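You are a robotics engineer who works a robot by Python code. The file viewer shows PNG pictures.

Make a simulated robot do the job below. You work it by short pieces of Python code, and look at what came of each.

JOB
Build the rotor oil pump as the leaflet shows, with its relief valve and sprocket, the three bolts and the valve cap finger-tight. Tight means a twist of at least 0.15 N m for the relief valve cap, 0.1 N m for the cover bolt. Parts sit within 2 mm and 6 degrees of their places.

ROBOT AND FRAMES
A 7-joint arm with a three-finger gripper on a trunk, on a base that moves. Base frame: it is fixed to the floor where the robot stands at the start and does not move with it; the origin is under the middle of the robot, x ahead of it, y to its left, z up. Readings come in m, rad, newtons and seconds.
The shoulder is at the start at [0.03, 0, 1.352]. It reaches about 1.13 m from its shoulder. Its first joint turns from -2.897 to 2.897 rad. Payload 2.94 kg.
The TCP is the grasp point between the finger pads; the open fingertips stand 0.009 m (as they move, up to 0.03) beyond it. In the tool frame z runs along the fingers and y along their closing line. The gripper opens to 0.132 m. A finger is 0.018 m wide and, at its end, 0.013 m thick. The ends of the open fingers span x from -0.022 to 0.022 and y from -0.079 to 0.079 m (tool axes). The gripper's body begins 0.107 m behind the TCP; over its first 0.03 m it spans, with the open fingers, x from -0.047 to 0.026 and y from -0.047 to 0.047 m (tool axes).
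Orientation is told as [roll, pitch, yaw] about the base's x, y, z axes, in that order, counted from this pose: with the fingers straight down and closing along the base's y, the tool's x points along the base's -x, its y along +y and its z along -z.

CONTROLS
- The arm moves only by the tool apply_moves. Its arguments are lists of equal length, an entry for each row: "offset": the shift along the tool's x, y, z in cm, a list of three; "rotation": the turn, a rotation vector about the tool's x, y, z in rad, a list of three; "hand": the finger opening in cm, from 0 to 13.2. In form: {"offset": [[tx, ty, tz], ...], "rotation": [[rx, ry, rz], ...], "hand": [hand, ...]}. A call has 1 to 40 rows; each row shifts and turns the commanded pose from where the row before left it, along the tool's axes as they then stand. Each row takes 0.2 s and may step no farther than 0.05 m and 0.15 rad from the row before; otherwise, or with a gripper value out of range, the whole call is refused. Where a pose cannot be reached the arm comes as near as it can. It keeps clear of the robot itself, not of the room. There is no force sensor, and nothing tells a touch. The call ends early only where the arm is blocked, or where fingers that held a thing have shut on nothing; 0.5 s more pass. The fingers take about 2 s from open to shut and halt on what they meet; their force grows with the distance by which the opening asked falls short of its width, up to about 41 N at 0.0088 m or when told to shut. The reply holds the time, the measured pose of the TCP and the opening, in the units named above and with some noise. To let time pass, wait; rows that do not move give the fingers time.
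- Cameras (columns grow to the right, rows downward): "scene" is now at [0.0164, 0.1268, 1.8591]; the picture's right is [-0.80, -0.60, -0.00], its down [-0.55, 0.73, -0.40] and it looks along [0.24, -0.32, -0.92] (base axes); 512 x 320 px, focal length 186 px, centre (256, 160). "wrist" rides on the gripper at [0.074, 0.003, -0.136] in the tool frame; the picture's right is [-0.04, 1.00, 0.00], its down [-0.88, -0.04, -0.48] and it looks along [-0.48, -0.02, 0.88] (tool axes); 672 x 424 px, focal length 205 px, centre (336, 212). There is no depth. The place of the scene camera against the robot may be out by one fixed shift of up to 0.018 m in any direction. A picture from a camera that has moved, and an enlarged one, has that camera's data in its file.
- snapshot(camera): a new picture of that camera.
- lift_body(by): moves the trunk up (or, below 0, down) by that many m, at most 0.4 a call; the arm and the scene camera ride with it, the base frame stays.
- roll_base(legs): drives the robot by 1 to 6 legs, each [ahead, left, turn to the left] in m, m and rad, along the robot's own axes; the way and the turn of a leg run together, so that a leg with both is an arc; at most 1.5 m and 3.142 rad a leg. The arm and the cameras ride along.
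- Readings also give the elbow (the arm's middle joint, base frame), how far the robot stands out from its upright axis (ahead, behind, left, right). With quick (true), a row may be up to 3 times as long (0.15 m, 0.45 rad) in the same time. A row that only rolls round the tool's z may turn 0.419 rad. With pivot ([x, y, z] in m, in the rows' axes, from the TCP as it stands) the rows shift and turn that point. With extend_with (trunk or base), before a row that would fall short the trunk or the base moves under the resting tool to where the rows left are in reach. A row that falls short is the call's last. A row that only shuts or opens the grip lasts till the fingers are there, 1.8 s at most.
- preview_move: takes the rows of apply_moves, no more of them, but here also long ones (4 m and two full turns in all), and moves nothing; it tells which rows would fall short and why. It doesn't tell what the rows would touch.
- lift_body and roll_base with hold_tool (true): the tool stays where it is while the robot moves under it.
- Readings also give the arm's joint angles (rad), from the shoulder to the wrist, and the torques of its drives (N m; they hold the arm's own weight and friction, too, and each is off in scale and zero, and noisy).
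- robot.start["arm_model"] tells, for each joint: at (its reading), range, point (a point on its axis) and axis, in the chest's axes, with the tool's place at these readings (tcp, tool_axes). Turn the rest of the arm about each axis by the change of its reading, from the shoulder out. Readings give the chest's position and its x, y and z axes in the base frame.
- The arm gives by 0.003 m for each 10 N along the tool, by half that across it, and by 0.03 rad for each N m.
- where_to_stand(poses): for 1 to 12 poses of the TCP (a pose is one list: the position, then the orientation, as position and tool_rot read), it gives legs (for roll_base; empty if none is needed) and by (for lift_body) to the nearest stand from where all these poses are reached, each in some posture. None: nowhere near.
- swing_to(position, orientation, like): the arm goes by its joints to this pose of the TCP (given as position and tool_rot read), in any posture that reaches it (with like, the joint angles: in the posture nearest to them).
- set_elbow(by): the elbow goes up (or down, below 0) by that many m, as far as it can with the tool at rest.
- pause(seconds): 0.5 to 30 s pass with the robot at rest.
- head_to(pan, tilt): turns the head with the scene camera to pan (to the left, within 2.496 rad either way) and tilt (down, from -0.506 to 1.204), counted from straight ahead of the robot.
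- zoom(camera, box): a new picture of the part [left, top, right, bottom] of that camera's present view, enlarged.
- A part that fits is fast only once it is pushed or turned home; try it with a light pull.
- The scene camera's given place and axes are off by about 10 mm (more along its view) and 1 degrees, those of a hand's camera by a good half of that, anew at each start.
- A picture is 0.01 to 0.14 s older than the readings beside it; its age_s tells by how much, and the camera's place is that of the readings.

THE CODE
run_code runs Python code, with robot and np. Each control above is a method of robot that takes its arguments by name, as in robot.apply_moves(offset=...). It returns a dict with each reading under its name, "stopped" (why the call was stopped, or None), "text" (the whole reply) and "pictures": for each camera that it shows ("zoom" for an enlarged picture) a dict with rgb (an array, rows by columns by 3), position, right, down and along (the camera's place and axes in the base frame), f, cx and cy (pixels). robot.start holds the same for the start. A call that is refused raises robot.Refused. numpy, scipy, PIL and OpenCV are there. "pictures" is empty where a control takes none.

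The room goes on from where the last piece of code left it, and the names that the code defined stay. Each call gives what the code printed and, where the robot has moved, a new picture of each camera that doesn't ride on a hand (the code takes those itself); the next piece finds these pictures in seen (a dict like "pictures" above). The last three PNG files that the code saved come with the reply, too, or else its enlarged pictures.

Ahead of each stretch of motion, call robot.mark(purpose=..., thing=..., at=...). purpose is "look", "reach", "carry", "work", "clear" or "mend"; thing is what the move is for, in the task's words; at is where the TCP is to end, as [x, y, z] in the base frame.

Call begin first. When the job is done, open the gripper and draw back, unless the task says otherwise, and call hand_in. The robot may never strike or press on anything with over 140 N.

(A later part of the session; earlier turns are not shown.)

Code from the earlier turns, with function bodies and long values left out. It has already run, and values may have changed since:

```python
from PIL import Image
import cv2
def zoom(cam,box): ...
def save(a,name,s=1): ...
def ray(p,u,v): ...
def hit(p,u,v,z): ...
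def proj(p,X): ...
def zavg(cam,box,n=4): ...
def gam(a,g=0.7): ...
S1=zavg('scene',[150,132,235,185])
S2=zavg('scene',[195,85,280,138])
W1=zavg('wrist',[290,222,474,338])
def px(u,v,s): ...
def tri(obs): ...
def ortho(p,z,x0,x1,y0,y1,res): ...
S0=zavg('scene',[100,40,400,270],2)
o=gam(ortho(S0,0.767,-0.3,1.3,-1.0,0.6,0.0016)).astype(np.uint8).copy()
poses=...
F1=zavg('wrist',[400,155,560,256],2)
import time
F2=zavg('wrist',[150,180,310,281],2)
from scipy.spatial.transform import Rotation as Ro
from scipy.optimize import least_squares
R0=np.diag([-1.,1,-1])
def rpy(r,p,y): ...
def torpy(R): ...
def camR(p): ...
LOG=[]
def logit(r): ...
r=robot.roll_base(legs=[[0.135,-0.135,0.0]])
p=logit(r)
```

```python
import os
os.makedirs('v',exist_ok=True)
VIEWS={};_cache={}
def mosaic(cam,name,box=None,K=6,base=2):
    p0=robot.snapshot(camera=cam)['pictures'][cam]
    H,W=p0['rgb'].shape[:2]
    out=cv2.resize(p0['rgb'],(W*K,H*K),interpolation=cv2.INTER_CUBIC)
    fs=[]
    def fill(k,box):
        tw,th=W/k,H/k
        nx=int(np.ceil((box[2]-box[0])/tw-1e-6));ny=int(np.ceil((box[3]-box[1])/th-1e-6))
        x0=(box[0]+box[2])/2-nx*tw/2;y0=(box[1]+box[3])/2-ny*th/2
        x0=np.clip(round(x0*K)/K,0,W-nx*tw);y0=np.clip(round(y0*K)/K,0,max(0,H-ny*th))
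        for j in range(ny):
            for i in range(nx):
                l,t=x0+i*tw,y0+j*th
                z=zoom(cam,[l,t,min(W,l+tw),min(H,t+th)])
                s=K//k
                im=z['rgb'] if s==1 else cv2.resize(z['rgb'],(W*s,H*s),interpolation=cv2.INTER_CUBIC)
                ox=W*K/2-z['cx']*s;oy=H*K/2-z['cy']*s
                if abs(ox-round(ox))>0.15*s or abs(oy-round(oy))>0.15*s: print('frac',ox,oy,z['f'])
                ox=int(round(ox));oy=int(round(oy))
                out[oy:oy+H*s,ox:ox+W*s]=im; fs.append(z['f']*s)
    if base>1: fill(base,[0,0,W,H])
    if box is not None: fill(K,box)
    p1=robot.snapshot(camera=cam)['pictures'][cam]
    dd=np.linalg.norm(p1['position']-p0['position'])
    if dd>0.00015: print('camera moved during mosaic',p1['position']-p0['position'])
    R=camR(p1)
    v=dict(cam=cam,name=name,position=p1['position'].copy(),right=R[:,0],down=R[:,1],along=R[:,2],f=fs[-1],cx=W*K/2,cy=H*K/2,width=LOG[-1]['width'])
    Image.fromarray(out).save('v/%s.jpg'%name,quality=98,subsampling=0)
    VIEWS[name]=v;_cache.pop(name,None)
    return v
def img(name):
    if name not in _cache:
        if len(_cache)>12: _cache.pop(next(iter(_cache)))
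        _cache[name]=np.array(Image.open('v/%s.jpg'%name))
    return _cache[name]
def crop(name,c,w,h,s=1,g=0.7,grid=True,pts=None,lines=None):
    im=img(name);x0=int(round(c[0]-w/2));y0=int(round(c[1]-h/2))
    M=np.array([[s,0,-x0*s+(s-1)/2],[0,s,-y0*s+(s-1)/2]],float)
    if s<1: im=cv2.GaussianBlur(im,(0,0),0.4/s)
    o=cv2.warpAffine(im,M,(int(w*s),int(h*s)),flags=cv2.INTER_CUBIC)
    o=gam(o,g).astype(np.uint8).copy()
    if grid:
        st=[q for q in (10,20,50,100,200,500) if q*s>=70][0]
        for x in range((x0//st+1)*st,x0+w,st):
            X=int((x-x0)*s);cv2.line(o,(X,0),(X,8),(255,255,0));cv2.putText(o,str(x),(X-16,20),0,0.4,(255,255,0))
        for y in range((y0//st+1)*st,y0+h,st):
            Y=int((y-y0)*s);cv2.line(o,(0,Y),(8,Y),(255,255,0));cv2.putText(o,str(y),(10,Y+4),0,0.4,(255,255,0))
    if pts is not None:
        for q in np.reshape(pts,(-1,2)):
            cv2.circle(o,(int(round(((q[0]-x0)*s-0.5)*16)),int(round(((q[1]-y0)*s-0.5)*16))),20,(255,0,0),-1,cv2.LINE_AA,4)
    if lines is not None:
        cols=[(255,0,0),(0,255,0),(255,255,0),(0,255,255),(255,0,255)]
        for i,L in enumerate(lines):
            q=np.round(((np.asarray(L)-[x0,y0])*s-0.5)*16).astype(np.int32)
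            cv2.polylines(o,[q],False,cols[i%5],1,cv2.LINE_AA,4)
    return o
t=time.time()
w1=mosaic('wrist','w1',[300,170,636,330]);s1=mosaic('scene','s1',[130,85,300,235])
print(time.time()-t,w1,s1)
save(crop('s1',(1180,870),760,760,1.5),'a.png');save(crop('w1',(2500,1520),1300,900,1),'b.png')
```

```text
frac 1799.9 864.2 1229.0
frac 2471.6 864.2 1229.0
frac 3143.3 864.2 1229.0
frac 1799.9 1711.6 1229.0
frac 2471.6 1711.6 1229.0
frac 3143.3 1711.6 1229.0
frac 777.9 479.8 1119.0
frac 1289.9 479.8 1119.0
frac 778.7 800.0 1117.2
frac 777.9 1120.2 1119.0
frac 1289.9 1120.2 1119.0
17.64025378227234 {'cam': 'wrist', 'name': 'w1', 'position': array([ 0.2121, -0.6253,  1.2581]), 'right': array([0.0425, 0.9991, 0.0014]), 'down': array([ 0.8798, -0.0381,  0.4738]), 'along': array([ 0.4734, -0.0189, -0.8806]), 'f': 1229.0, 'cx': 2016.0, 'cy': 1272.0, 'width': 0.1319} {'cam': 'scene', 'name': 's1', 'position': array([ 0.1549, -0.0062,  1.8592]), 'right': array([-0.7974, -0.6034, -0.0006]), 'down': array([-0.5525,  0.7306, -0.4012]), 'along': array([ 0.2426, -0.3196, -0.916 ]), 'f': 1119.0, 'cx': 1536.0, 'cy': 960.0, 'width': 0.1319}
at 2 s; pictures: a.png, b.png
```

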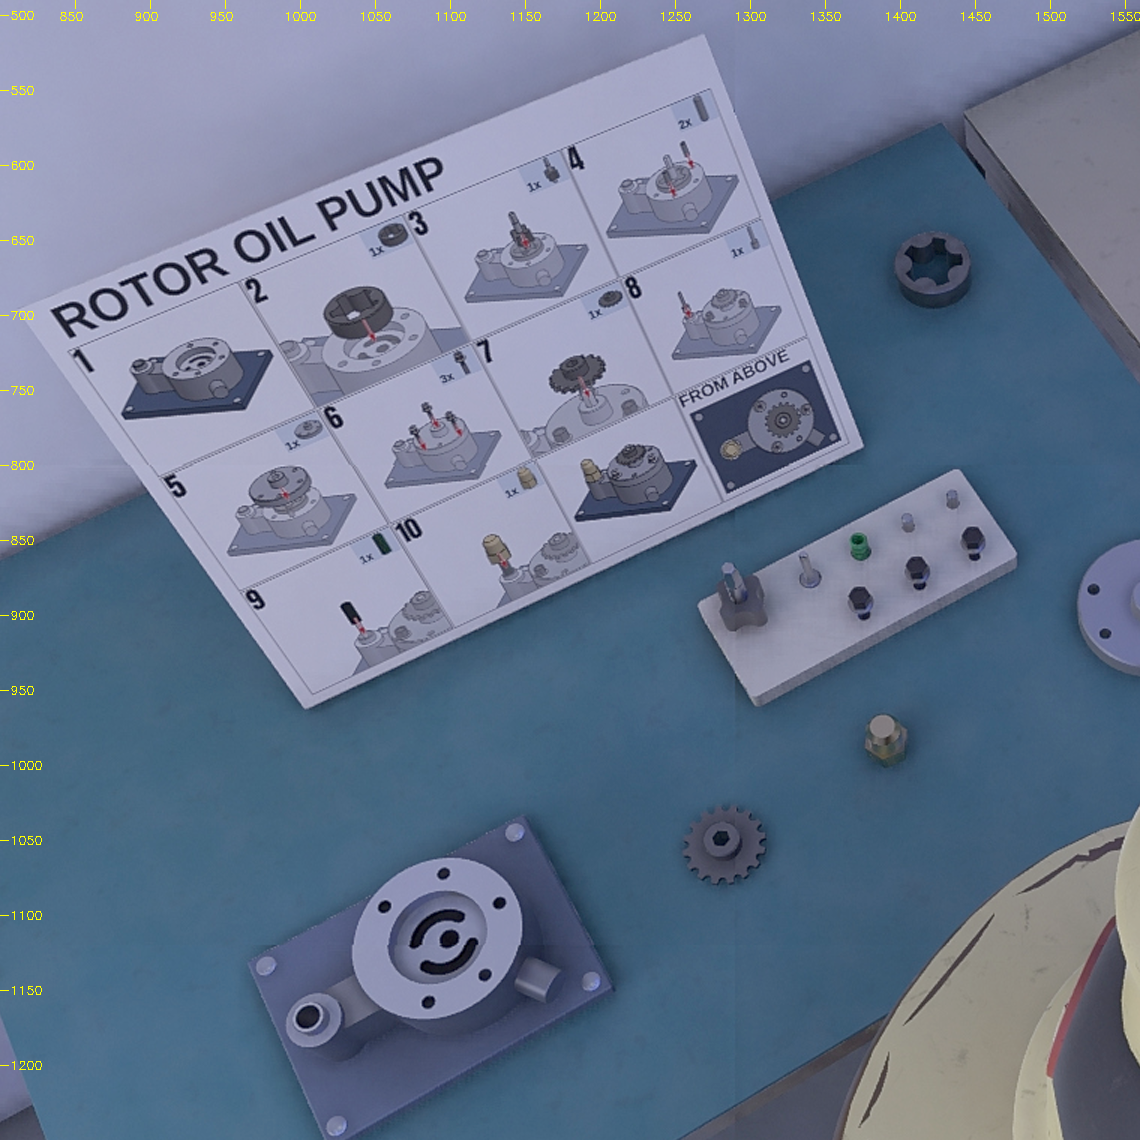

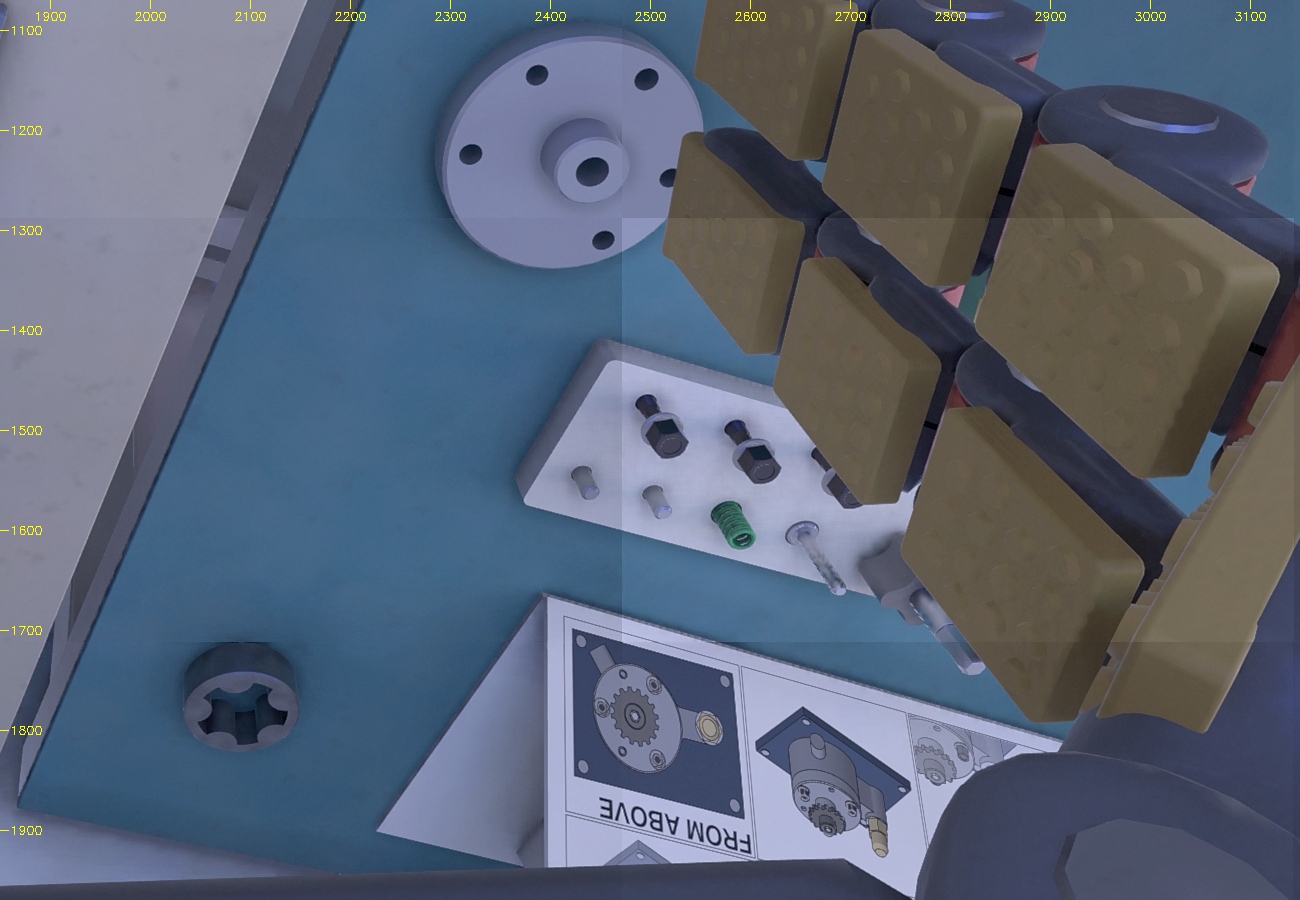

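```python
def mosaic(cam,name,box=None,K=6,base=2):
    p0=robot.snapshot(camera=cam)['pictures'][cam]
    H,W=p0['rgb'].shape[:2]
    out=cv2.resize(p0['rgb'],(W*K,H*K),interpolation=cv2.INTER_CUBIC)
    F={'wrist':1229.5,'scene':1118.5}[cam]
    def fill(k,box):
        tw,th=W/k,H/k
        nx=int(np.ceil((box[2]-box[0])/(tw-.5)-0.02));ny=int(np.ceil((box[3]-box[1])/(th-.5)-0.03))
        x0=(box[0]+box[2])/2-nx*(tw-.5)/2;y0=(box[1]+box[3])/2-ny*(th-.5)/2
        for j in range(ny):
            for i in range(nx):
                l,t=np.clip(x0+i*(tw-.5),0,W-tw),np.clip(y0+j*(th-.5),0,H-th)
                z=zoom(cam,[l,t,l+tw,t+th])
                s=F/z['f']
                ox=W*K/2-z['cx']*s;oy=H*K/2-z['cy']*s
                X0=max(0,int(np.ceil(ox)));Y0=max(0,int(np.ceil(oy)));X1=min(W*K,int(ox+W*s));Y1=min(H*K,int(oy+H*s))
                M=np.array([[s,0,ox-X0+(s-1)/2],[0,s,oy-Y0+(s-1)/2]])
                im=cv2.warpAffine(z['rgb'],M,(X1-X0,Y1-Y0),flags=cv2.INTER_CUBIC,borderMode=cv2.BORDER_REPLICATE)
                gain=out[Y0:Y1,X0:X1].mean()/im.mean()
                out[Y0:Y1,X0:X1]=np.clip(im*gain+0.5,0,255)
    if base>1: fill(base,[0,0,W,H])
    if box is not None: fill(K,box)
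    p1=robot.snapshot(camera=cam)['pictures'][cam]
    dd=np.linalg.norm(p1['position']-p0['position'])
    if dd>0.00015: print('camera moved during mosaic',p1['position']-p0['position'])
    R=camR(p1)
    v=dict(cam=cam,name=name,position=p1['position'].copy(),right=R[:,0],down=R[:,1],along=R[:,2],f=F,cx=W*K/2,cy=H*K/2,width=LOG[-1]['width'])
    Image.fromarray(out).save('v/%s.jpg'%name,quality=98,subsampling=0)
    VIEWS[name]=v;_cache.pop(name,None)
    return v
print(zoom('wrist',[0,0,168,106])['f']*1.5,zoom('wrist',[0,0,84,53])['f']*.75,zoom('scene',[0,0,64,40])['f']*.75)
w1=mosaic('wrist','w1',[300,170,636,330]);s1=mosaic('scene','s1',[130,85,300,235])
LA=dict(S1);LA.update(f=1123.0,cx=698.7,cy=602.7)
print('leaf top right',*tri([(LA,1256/3,28/3),(s1,1269,513)]))
print('leaf bot right',*tri([(S2,568/3,415/3),(s1,1375,787),(w1,2396,1664)]))
print('rotor',*tri([(S2,703/3,85/3),(s1,1421.5,665),(w1,2090,1780)]))
print('wedge back',hit(w1,2227,1901,0.77))
```

```text
1229.5500000000002 1229.625 1118.625
leaf top right [ 0.8314 -0.4901  1.0773] [0.0001 0.0001]
leaf bot right [ 0.7144 -0.444   0.7827] [0.0032 0.0019 0.0015]
rotor [ 0.7791 -0.6052  0.7906] [0.0003 0.005  0.0048]
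wedge back [ 0.9242 -0.5235  0.77  ]
at 2 s; pictures: 098_zoom.png, 099_zoom.png, 100_zoom.png
```

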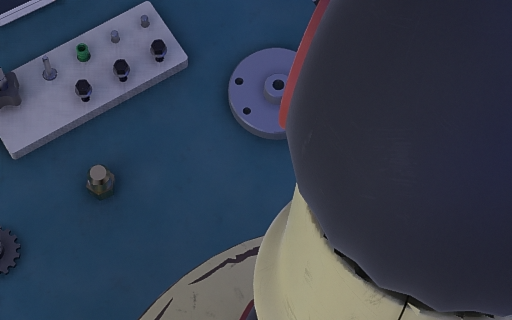

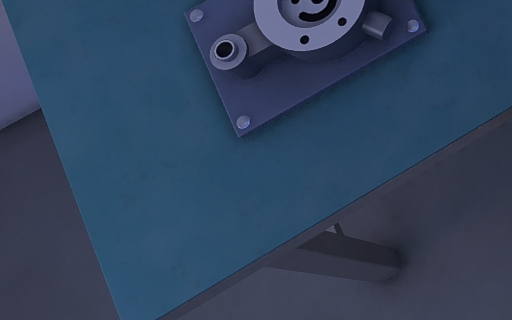

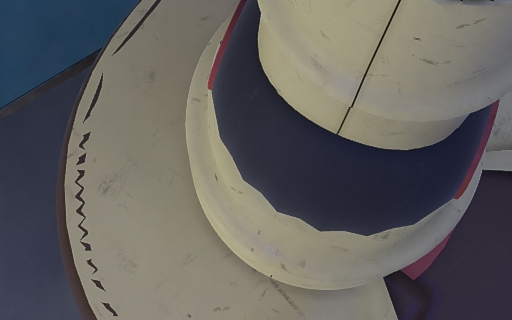

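```python
TC=np.array([0.0742,0.0034,-0.1356]);RC=Ro.from_matrix([e['Rc'] for e in LOG]).mean().as_matrix()
def toolpose(cp=None,cR=None):
    if cp is None: cp,cR=LOG[-1]['cp'],LOG[-1]['cR']
    R=cR@RC.T;return cp-R@TC,R
CMD=dict(hand=13.2)
def sync(): CMD['p'],CMD['R']=toolpose()
def plan(way,step=0.04,rstep=0.13,blend=0.0,hand_by=1.0):
    # way: list of (p,R,hand or None); returns poses per row
    out=[];p0,Ra,h0=CMD['p'],CMD['R'],CMD['hand']
    for w in way:
        p1,Rb,h1=np.array(w[0],float),w[1],w[2]
        st=w[3] if len(w)>3 else step
        if Rb is None: Rb=Ra
        if h1 is None: h1=h0
        rv=Ro.from_matrix(Ra.T@Rb).as_rotvec()
        n=max(1,int(np.ceil(max(np.linalg.norm(p1-p0)/st,np.linalg.norm(rv)/rstep)-1e-9)))
        for i in range(1,n+1):
            s=i/n
            out.append((p0+(p1-p0)*s,Ra@Ro.from_rotvec(rv*s).as_matrix(),h1))
        p0,Ra,h0=p1,Rb,h1
    return out
def rows(poses):
    p,R=CMD['p'],CMD['R'];o=[];ro=[];h=[]
    for q,Q,hh in poses:
        o.append([float(x) for x in R.T@(q-p)*100]);ro.append([float(x) for x in Ro.from_matrix(R.T@Q).as_rotvec()]);h.append(float(hh));p,R=q,Q
    return dict(offset=o,rotation=ro,hand=h)
def status():
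    e=LOG[-1];p,R=toolpose()
    print('t',e['clock'],'p',p,'rpy',torpy(R),'w',e['width'],'| err mm',np.round((p-CMD['p'])*1000,2),'mrad',np.round(Ro.from_matrix(R@CMD['R'].T).as_rotvec()*1000,1),'| tq',e['joint torques'],'' if not e['stopped'] else 'STOPPED '+str(e['stopped']))
def run(poses,quiet=False):
    assert len(poses)<=40,len(poses)
    r=robot.apply_moves(**rows(poses))
    CMD['p'],CMD['R'],CMD['hand']=poses[-1]
    logit(r);LOG[-1]['cmd']=dict(CMD)
    if not quiet or r['stopped']: status()
    return r
def go(way,resync=True,**k):
    if resync: sync()
    return run(plan(way,**k))
def prev(way):
    old=dict(CMD);sync();print(robot.preview_move(**rows(plan(way)))['text']);CMD.update(old)
prev([([0.58,-0.56,0.98],rpy(0,0,-0.2),10),([0.78,-0.6,0.9],rpy(0,0,-0.37),8),([0.78,-0.6,0.8],None,8)])
robot.mark(purpose='reach',thing='outer rotor',at=[0.58,-0.56,0.98])
r=go([([0.58,-0.56,0.98],rpy(0,0,-0.2),10)]);print(r['text'])
w2=mosaic('wrist','w2',[280,50,612,330])
save(crop('w2',(2016,1000),4032,2000,0.38),'a.png')
```

```text
every row is in reach
t 5.0 p [ 0.5822 -0.5635  0.9817] rpy [ 0.0042  0.0043 -0.2009] w 0.0998 | err mm [ 2.18 -3.46  1.67] mrad [ 5.   3.3 -0.9] | tq [0.15, -21.42, -30.18, -6.15, 0.28, -0.04, -0.12] 
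clock: 5.0
position: [0.5821, -0.5636, 0.9816]
tool_rot: [0.003, 0.003, -0.205]
width: 0.0998
joint angles: [0.808, 0.576, 0.607, 1.419, 0.005, 0.541, -0.611]
joint torques: [0.15, -21.42, -30.18, -6.15, 0.28, -0.04, -0.12]
elbow: [0.4077, -0.3838, 1.5839]
joints allow a turn about the tool's z of: [3.491, -2.269]
trunk travel left (down, up): [-0.416, 0.124]
robot x, y, heading: [0.1385, -0.1347, 0.004]
stands out: [0.511, 0.287, 0.27, 0.503]
chest position: [0.1436, -0.1374, 1.3511]
chest axes: [[1.0, -0.0001, -0.0044], [0.0001, 1.0, 0.0029], [0.0044, -0.0029, 1.0]]
head pan, tilt: [-0.923, 1.155]
at 5 s; pictures: scene, a.png
```

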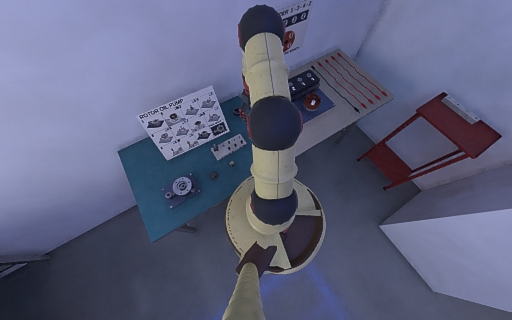

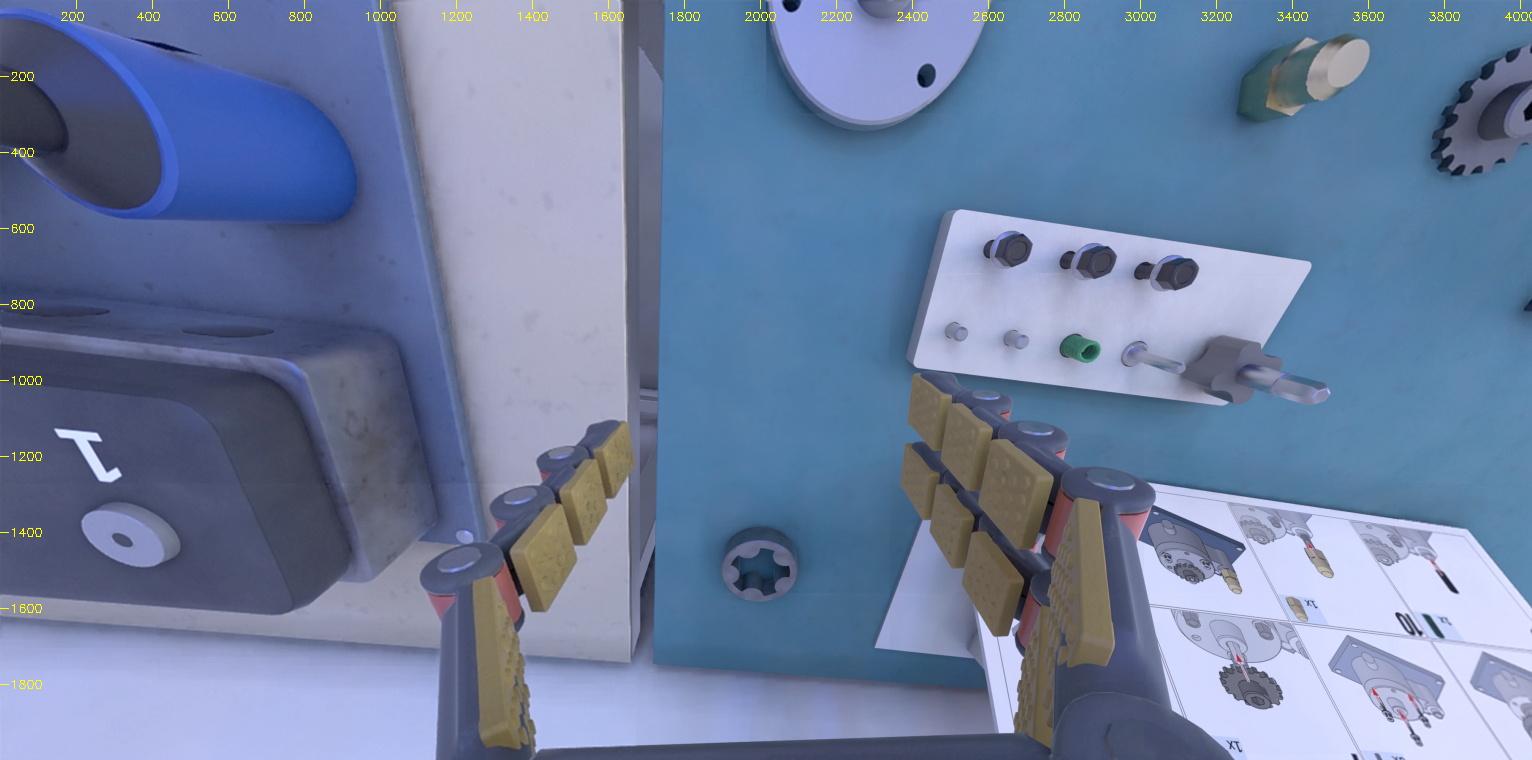

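```python
print(tri([(w2,2000,1500),(w1,2090,1780),(s1,1421.5,665)]))
robot.mark(purpose='reach',thing='outer rotor',at=[0.775,-0.598,0.875])
r=go([([0.775,-0.598,0.875],rpy(0,0,-0.40),8)]);print(r['text'])
w3=mosaic('wrist','w3',[225,20,560,300])
save(crop('w3',(2016,1000),4032,2000,0.38),'a.png')
for e in LOG: print(e['tc'],Ro.from_matrix(e['Rc']).as_rotvec())
```

```text
(array([ 0.7751, -0.6085,  0.7885]), array([0.0104, 0.008 , 0.0065]))
t 6.8 p [ 0.7741 -0.597   0.8761] rpy [-0.0006 -0.0031 -0.3957] w 0.0802 | err mm [-0.89  1.03  1.13] mrad [-1.7 -2.6  4.3] | tq [0.05, -27.68, -33.94, -8.54, 0.39, -0.06, -0.1] 
clock: 6.8
position: [0.7749, -0.5984, 0.8752]
tool_rot: [-0.002, -0.003, -0.398]
width: 0.0802
joint angles: [0.654, 1.173, 0.356, 0.812, 0.0, 0.792, -0.257]
joint torques: [0.05, -27.68, -33.94, -8.54, 0.39, -0.06, -0.1]
elbow: [0.5095, -0.3952, 1.4073]
joints allow a turn about the tool's z of: [3.142, -2.618]
trunk travel left (down, up): [-0.416, 0.124]
robot x, y, heading: [0.1385, -0.1347, 0.004]
stands out: [0.703, 0.287, 0.27, 0.529]
chest position: [0.1447, -0.1357, 1.3505]
chest axes: [[1.0, -0.0001, -0.0055], [0.0002, 1.0, 0.003], [0.0055, -0.003, 1.0]]
head pan, tilt: [-0.923, 1.155]
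[ 0.0743  0.0037 -0.1346] [-0.3824 -0.4     1.5797]
[ 0.0741  0.0034 -0.1355] [-0.381  -0.3991  1.5789]
[ 0.074   0.0031 -0.1358] [-0.3822 -0.3966  1.5758]
[ 0.0755  0.004  -0.1365] [-0.3832 -0.3979  1.5774]
at 7 s; pictures: scene, a.png
```

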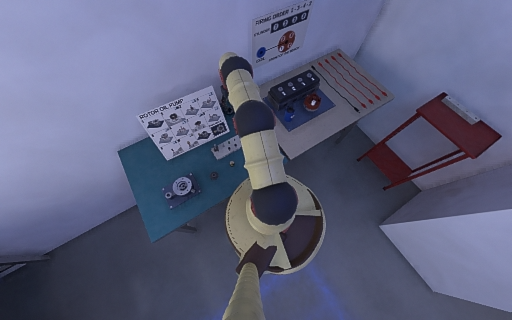

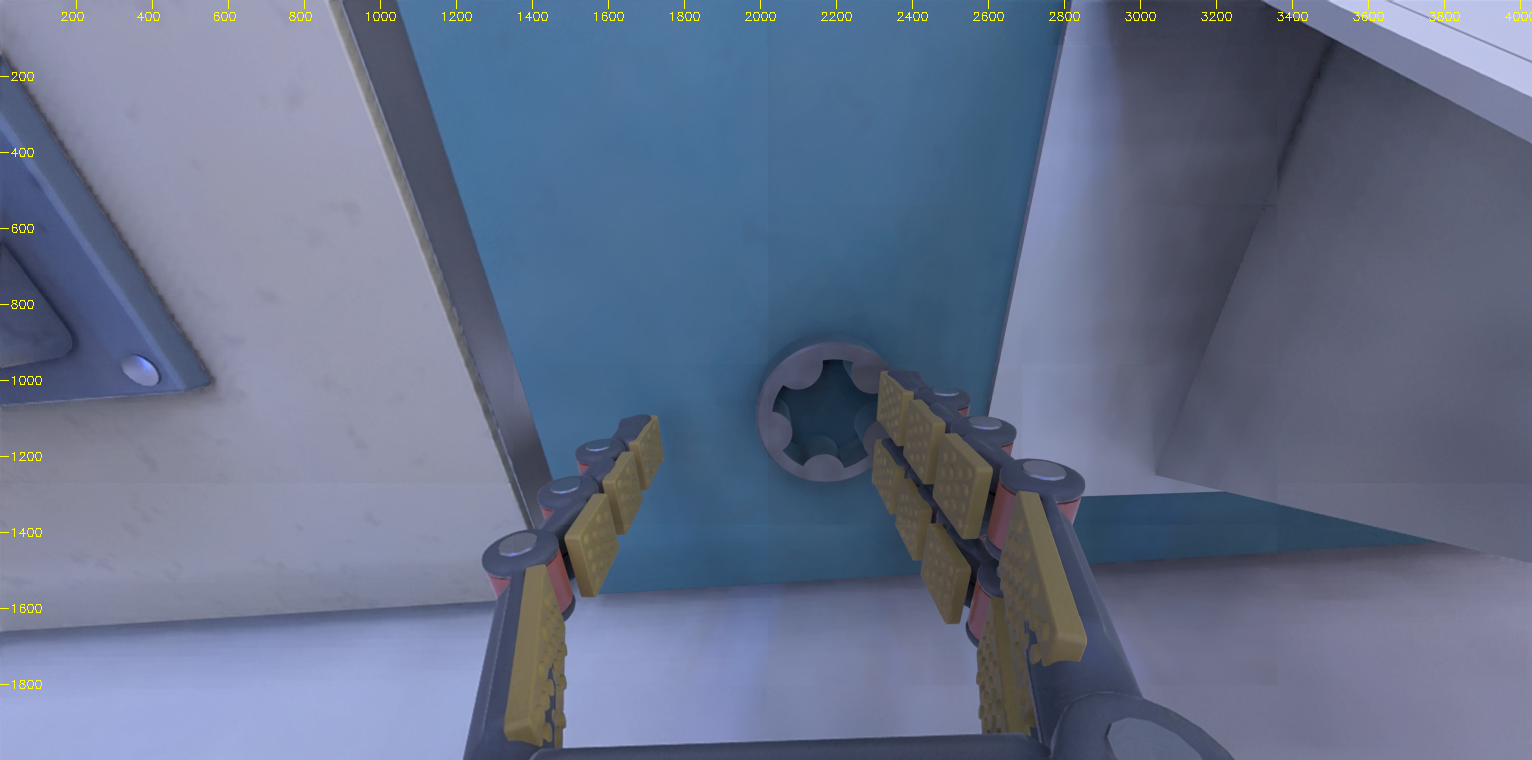

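```python
for n,v,c,wd,ro in (('w1',w1,(1867,1876),(2227,1901),(2090,1780)),('w2',w2,(1720,1745),(2303,1703),(2000,1500)),('w3',w3,(1570,1562),(3040,1250),(2190,1085))):
    print(n,v['position'],v['along'],'corner',hit(v,*c,0.77),'wedge',hit(v,*wd,0.77),'rotor',hit(v,*ro,0.79))
print(hit(s1,1428,571,0.77),hit(s1,1421.5,665,0.79))
print('edge w2',hit(w2,1750,0,0.77),'edge w3',hit(w3,1047,0,0.77),'w1',hit(w1,2203,1072,0.77))
p=robot.snapshot(camera='wrist')['pictures']['wrist'];print({k:v for k,v in p.items() if k!='rgb'})
save(gam(p['rgb']),'w.png',2)
z=zoom('scene',[190,40,320,160]);save(gam(z['rgb']),'a.png',2)
```

```text
w1 [ 0.2121 -0.6253  1.2581] [ 0.4734 -0.0189 -0.8806] corner [ 0.8903 -0.7448  0.77  ] wedge [ 0.9242 -0.5235  0.77  ] rotor [ 0.786  -0.6078  0.79  ]
w2 [ 0.5106 -0.546   1.1176] [ 0.4581 -0.1114 -0.8819] corner [ 0.8716 -0.7582  0.77  ] wedge [ 0.9062 -0.527   0.77  ] rotor [ 0.7635 -0.6137  0.79  ]
w3 [ 0.7066 -0.565   1.0115] [ 0.4322 -0.2044 -0.8783] corner [ 0.8533 -0.7609  0.77  ] wedge [ 0.917  -0.4138  0.77  ] rotor [ 0.7932 -0.5695  0.79  ]
[ 0.8728 -0.7293  0.77  ] [ 0.7751 -0.6008  0.79  ]
edge w2 [ 0.3891 -0.5707  0.77  ] edge w3 [ 0.5789 -0.6583  0.77  ] w1 [ 0.3838 -0.5543  0.77  ]
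{'position': array([ 0.7066, -0.565 ,  1.0115]), 'right': array([ 0.4264,  0.9045, -0.0007]), 'down': array([ 0.7946, -0.3743,  0.4781]), 'along': array([ 0.4322, -0.2044, -0.8783]), 'f': 204.9, 'cx': 336.0, 'cy': 212.0, 'age_s': 0.041}
at 7 s; pictures: w.png, a.png
```

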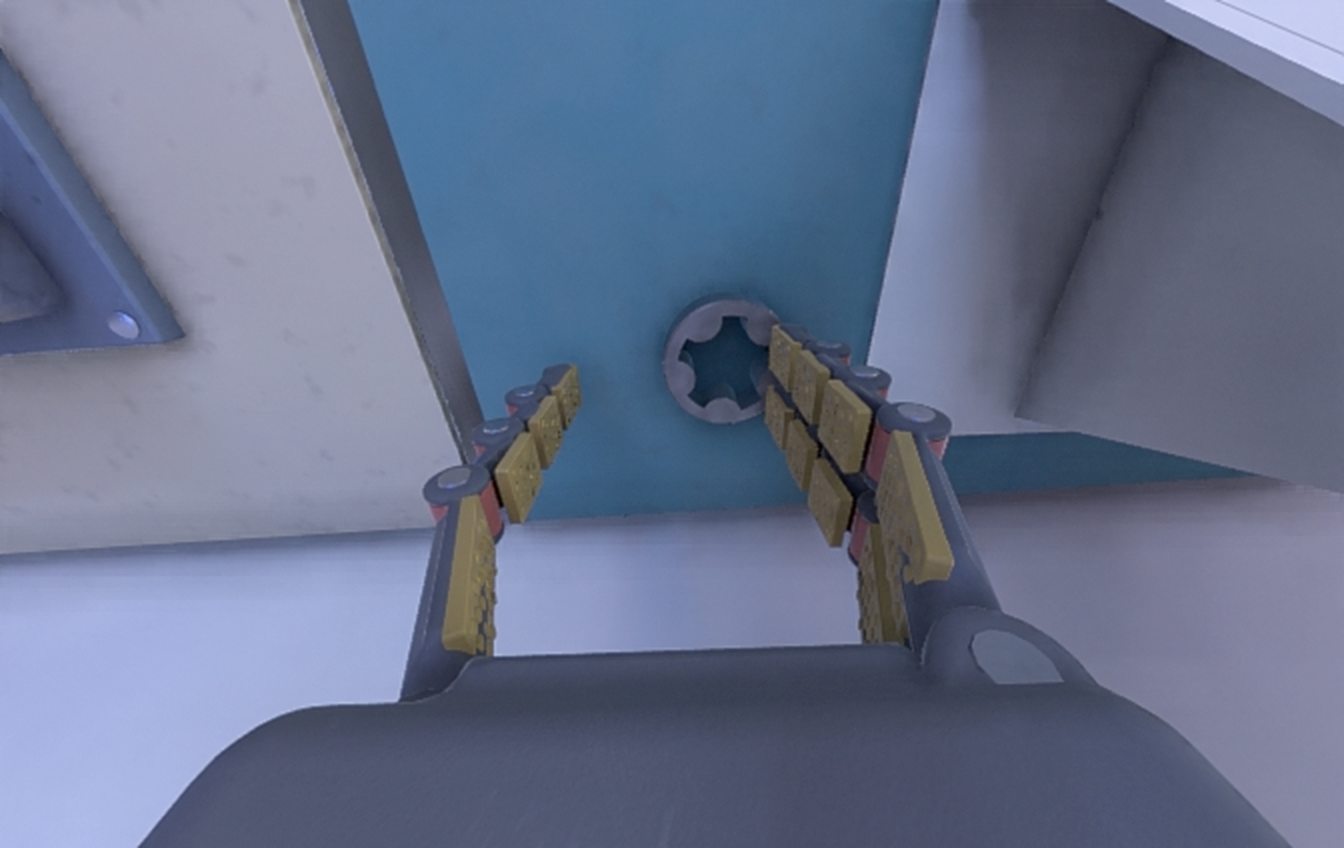

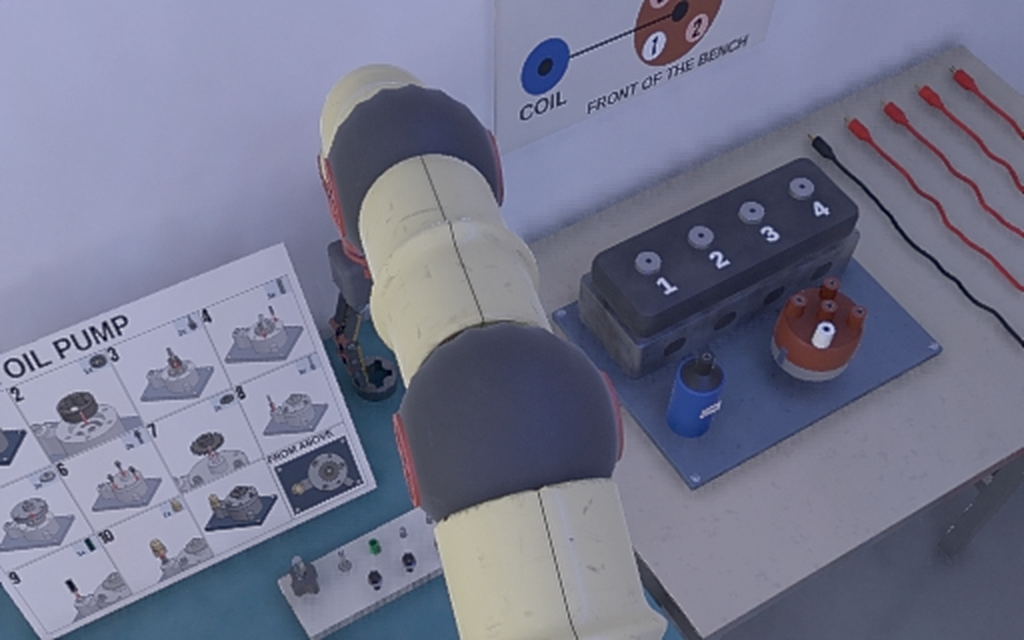

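```python
s3=mosaic('scene','s3',[130,85,300,235])
save(crop('s3',(1180,870),760,760,1.5),'w.png')
save(np.vstack([np.hstack([crop('w3',(1680,1230),330,400,2),crop('w3',(2380,1160),330,400,2)]),np.hstack([crop('w1',(1420,1300),330,400,2),crop('w1',(2610,1200),330,400,2)])]),'a.png')
save(crop('w3',(2190,1085),500,450,2.5,g=0.55),'b.png')
```

```text
at 7 s; pictures: w.png, a.png, b.png
```

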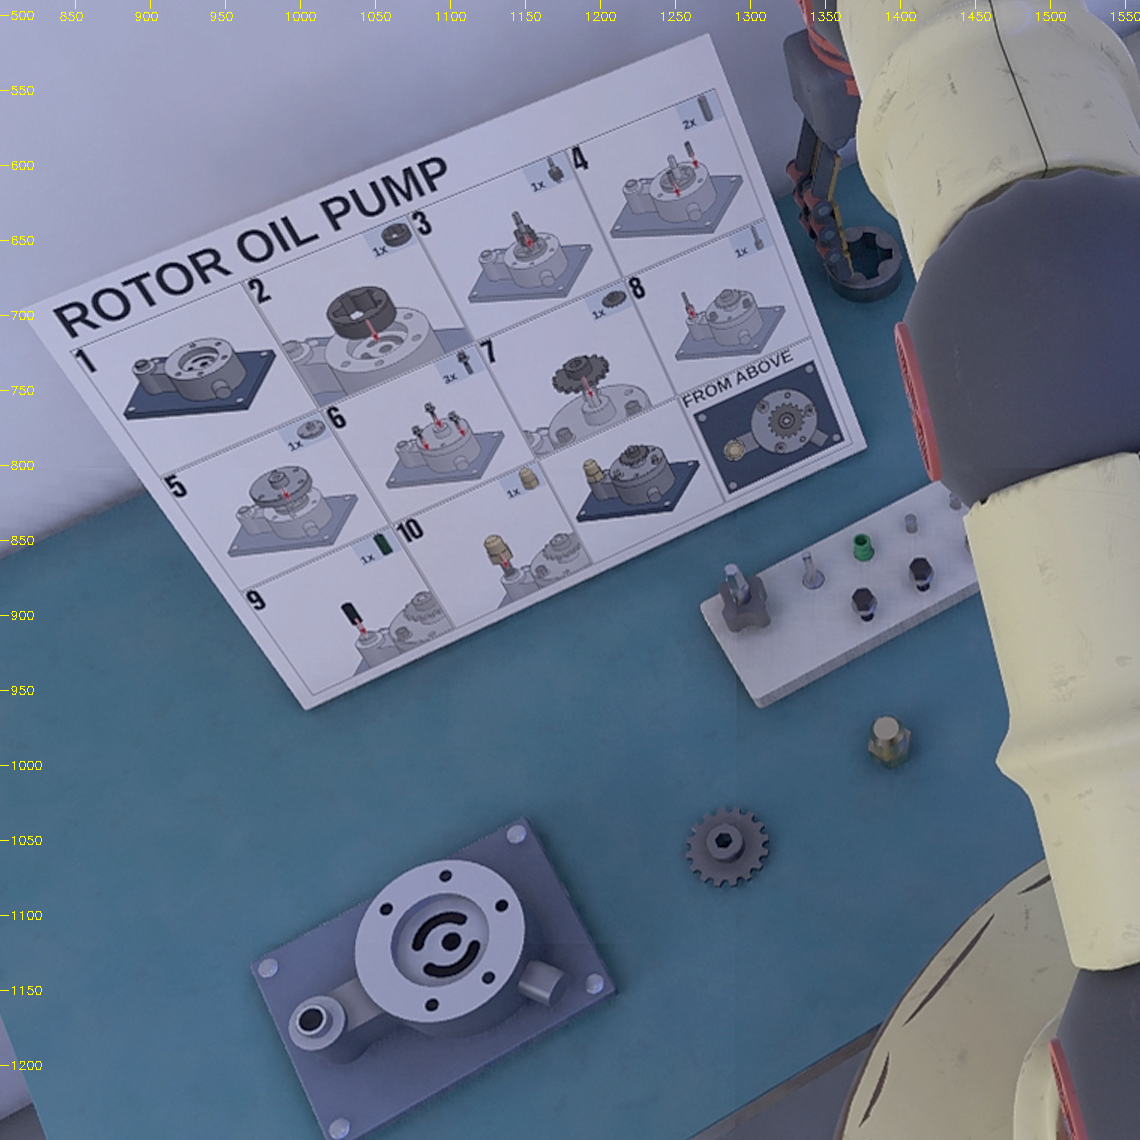

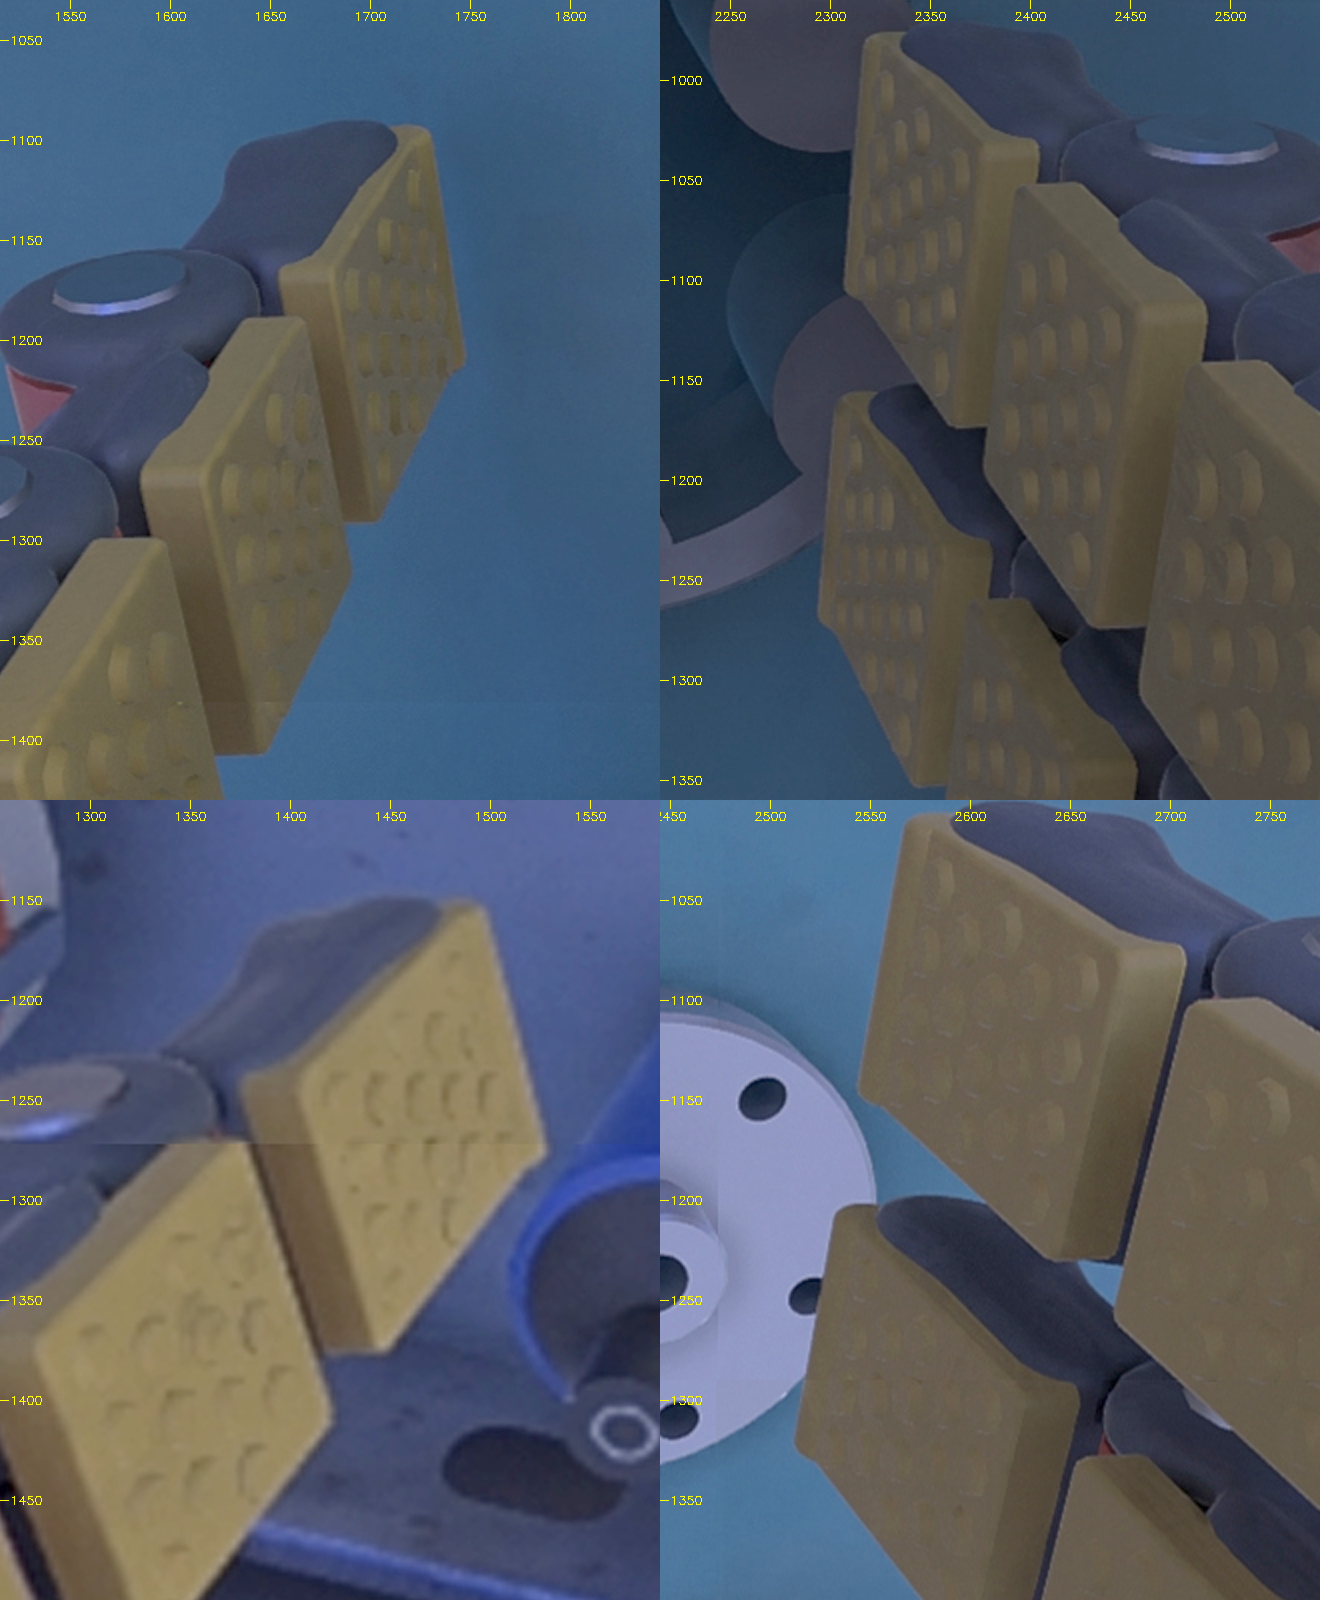

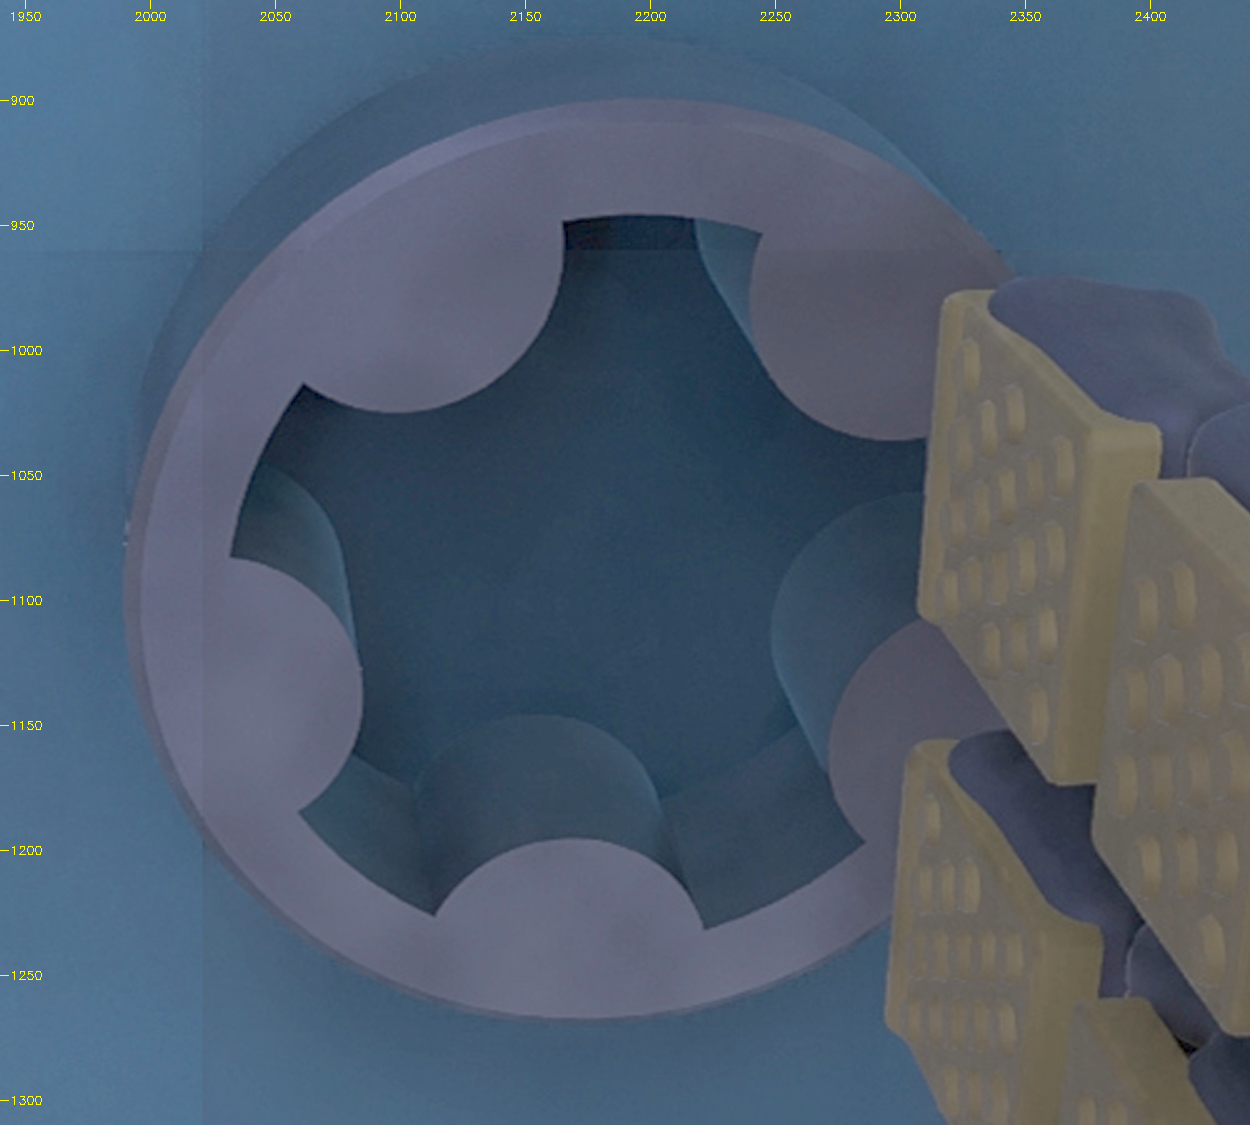

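```python
CAL={'wrist':np.zeros(6),'scene':np.zeros(6)}
DV={}
def V(name,cal=None):
    v=VIEWS[name] if isinstance(name,str) else name
    c=(cal or CAL)[v['cam']]
    R=np.stack([v['right'],v['down'],v['along']],1)
    o=dict(v);o['position']=v['position']+R@c[3:];R=R@Ro.from_rotvec(c[:3]).as_matrix()
    o['right'],o['down'],o['along']=R.T
    return o
for n,pp,cam in (('W1',W1,'wrist'),('S1',S1,'scene'),('S2',S2,'scene')):
    R=camR(pp);VIEWS[n]=dict(cam=cam,name=n,position=pp['position'],right=R[:,0],down=R[:,1],along=R[:,2],f=pp['f'],cx=pp['cx'],cy=pp['cy'])
    Image.fromarray(pp['rgb'].astype(np.uint8)).save('v/%s.jpg'%n,quality=98,subsampling=0)
def orth(name,z,x0,x1,y0,y1,res):
    v=V(name);im=img(name)
    s=res*v['f']/np.linalg.norm(np.array([(x0+x1)/2,(y0+y1)/2,z])-v['position'])
    v['rgb']=cv2.GaussianBlur(im,(0,0),0.4*s) if s>1.3 else im
    return ortho(v,z,x0,x1,y0,y1,res)
ims=[gam(orth(n,0.785,0.35,1.0,-0.95,-0.15,0.001)) for n in ('w1','w2','w3','s1')]
save(np.vstack([np.hstack(ims[:2]),np.hstack(ims[2:])]),'a.png')
# finger PnP
def toolcam(cal=None):
    return V(dict(cam='wrist',position=TC,right=RC[:,0],down=RC[:,1],along=RC[:,2],f=1229.5,cx=2016.,cy=1272.),cal)
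FING={0.1319:[(1497,1151),(1529,1278),(2568,1007.5),(2543,1149.5),(2533,1202.5),(2511.5,1326)],0.0802:[(1730.5,1094),(1748.5,1213.5),(2317.5,976.5),(2306.5,1108),(2302.5,1156.5),(2293.5,1271)]}
def fpts(w,z,hw=0.009,c=0.013): return np.array([[hw,-w/2,z],[-hw,-w/2,z],[c+hw,w/2,z],[c-hw,w/2,z],[-c+hw,w/2,z],[-c-hw,w/2,z]])
def fr(x):
    tc=toolcam({'wrist':x[:6]})
    return np.concatenate([(proj(tc,fpts(0.1319+x[9],0.009,x[7],x[8]))-FING[0.1319]).ravel(),(proj(tc,fpts(0.0802+x[9],x[6],x[7],x[8]))-FING[0.0802]).ravel(),x[:3]/0.01,[x[9]/0.001]])
s=least_squares(fr,np.r_[np.zeros(6),0.025,0.009,0.013,0]);print(s.x,s.fun.round(1))
```

```text
[ 0.0007  0.0079 -0.0017 -0.0021  0.0064  0.0051  0.0267  0.0092  0.0129 -0.0006] [-0.6 -0.5  0.6  0.6 -0.2 -0.3 -0.4  0.3  0.2  0.7  0.1 -0.7 -0.5 -0.6  0.5 -0.2 -0.7  0.4  0.2 -0.2  0.4  0.6  0.7 -0.2  0.1  0.8 -0.2 -0.6]
at 7 s; pictures: a.png
```

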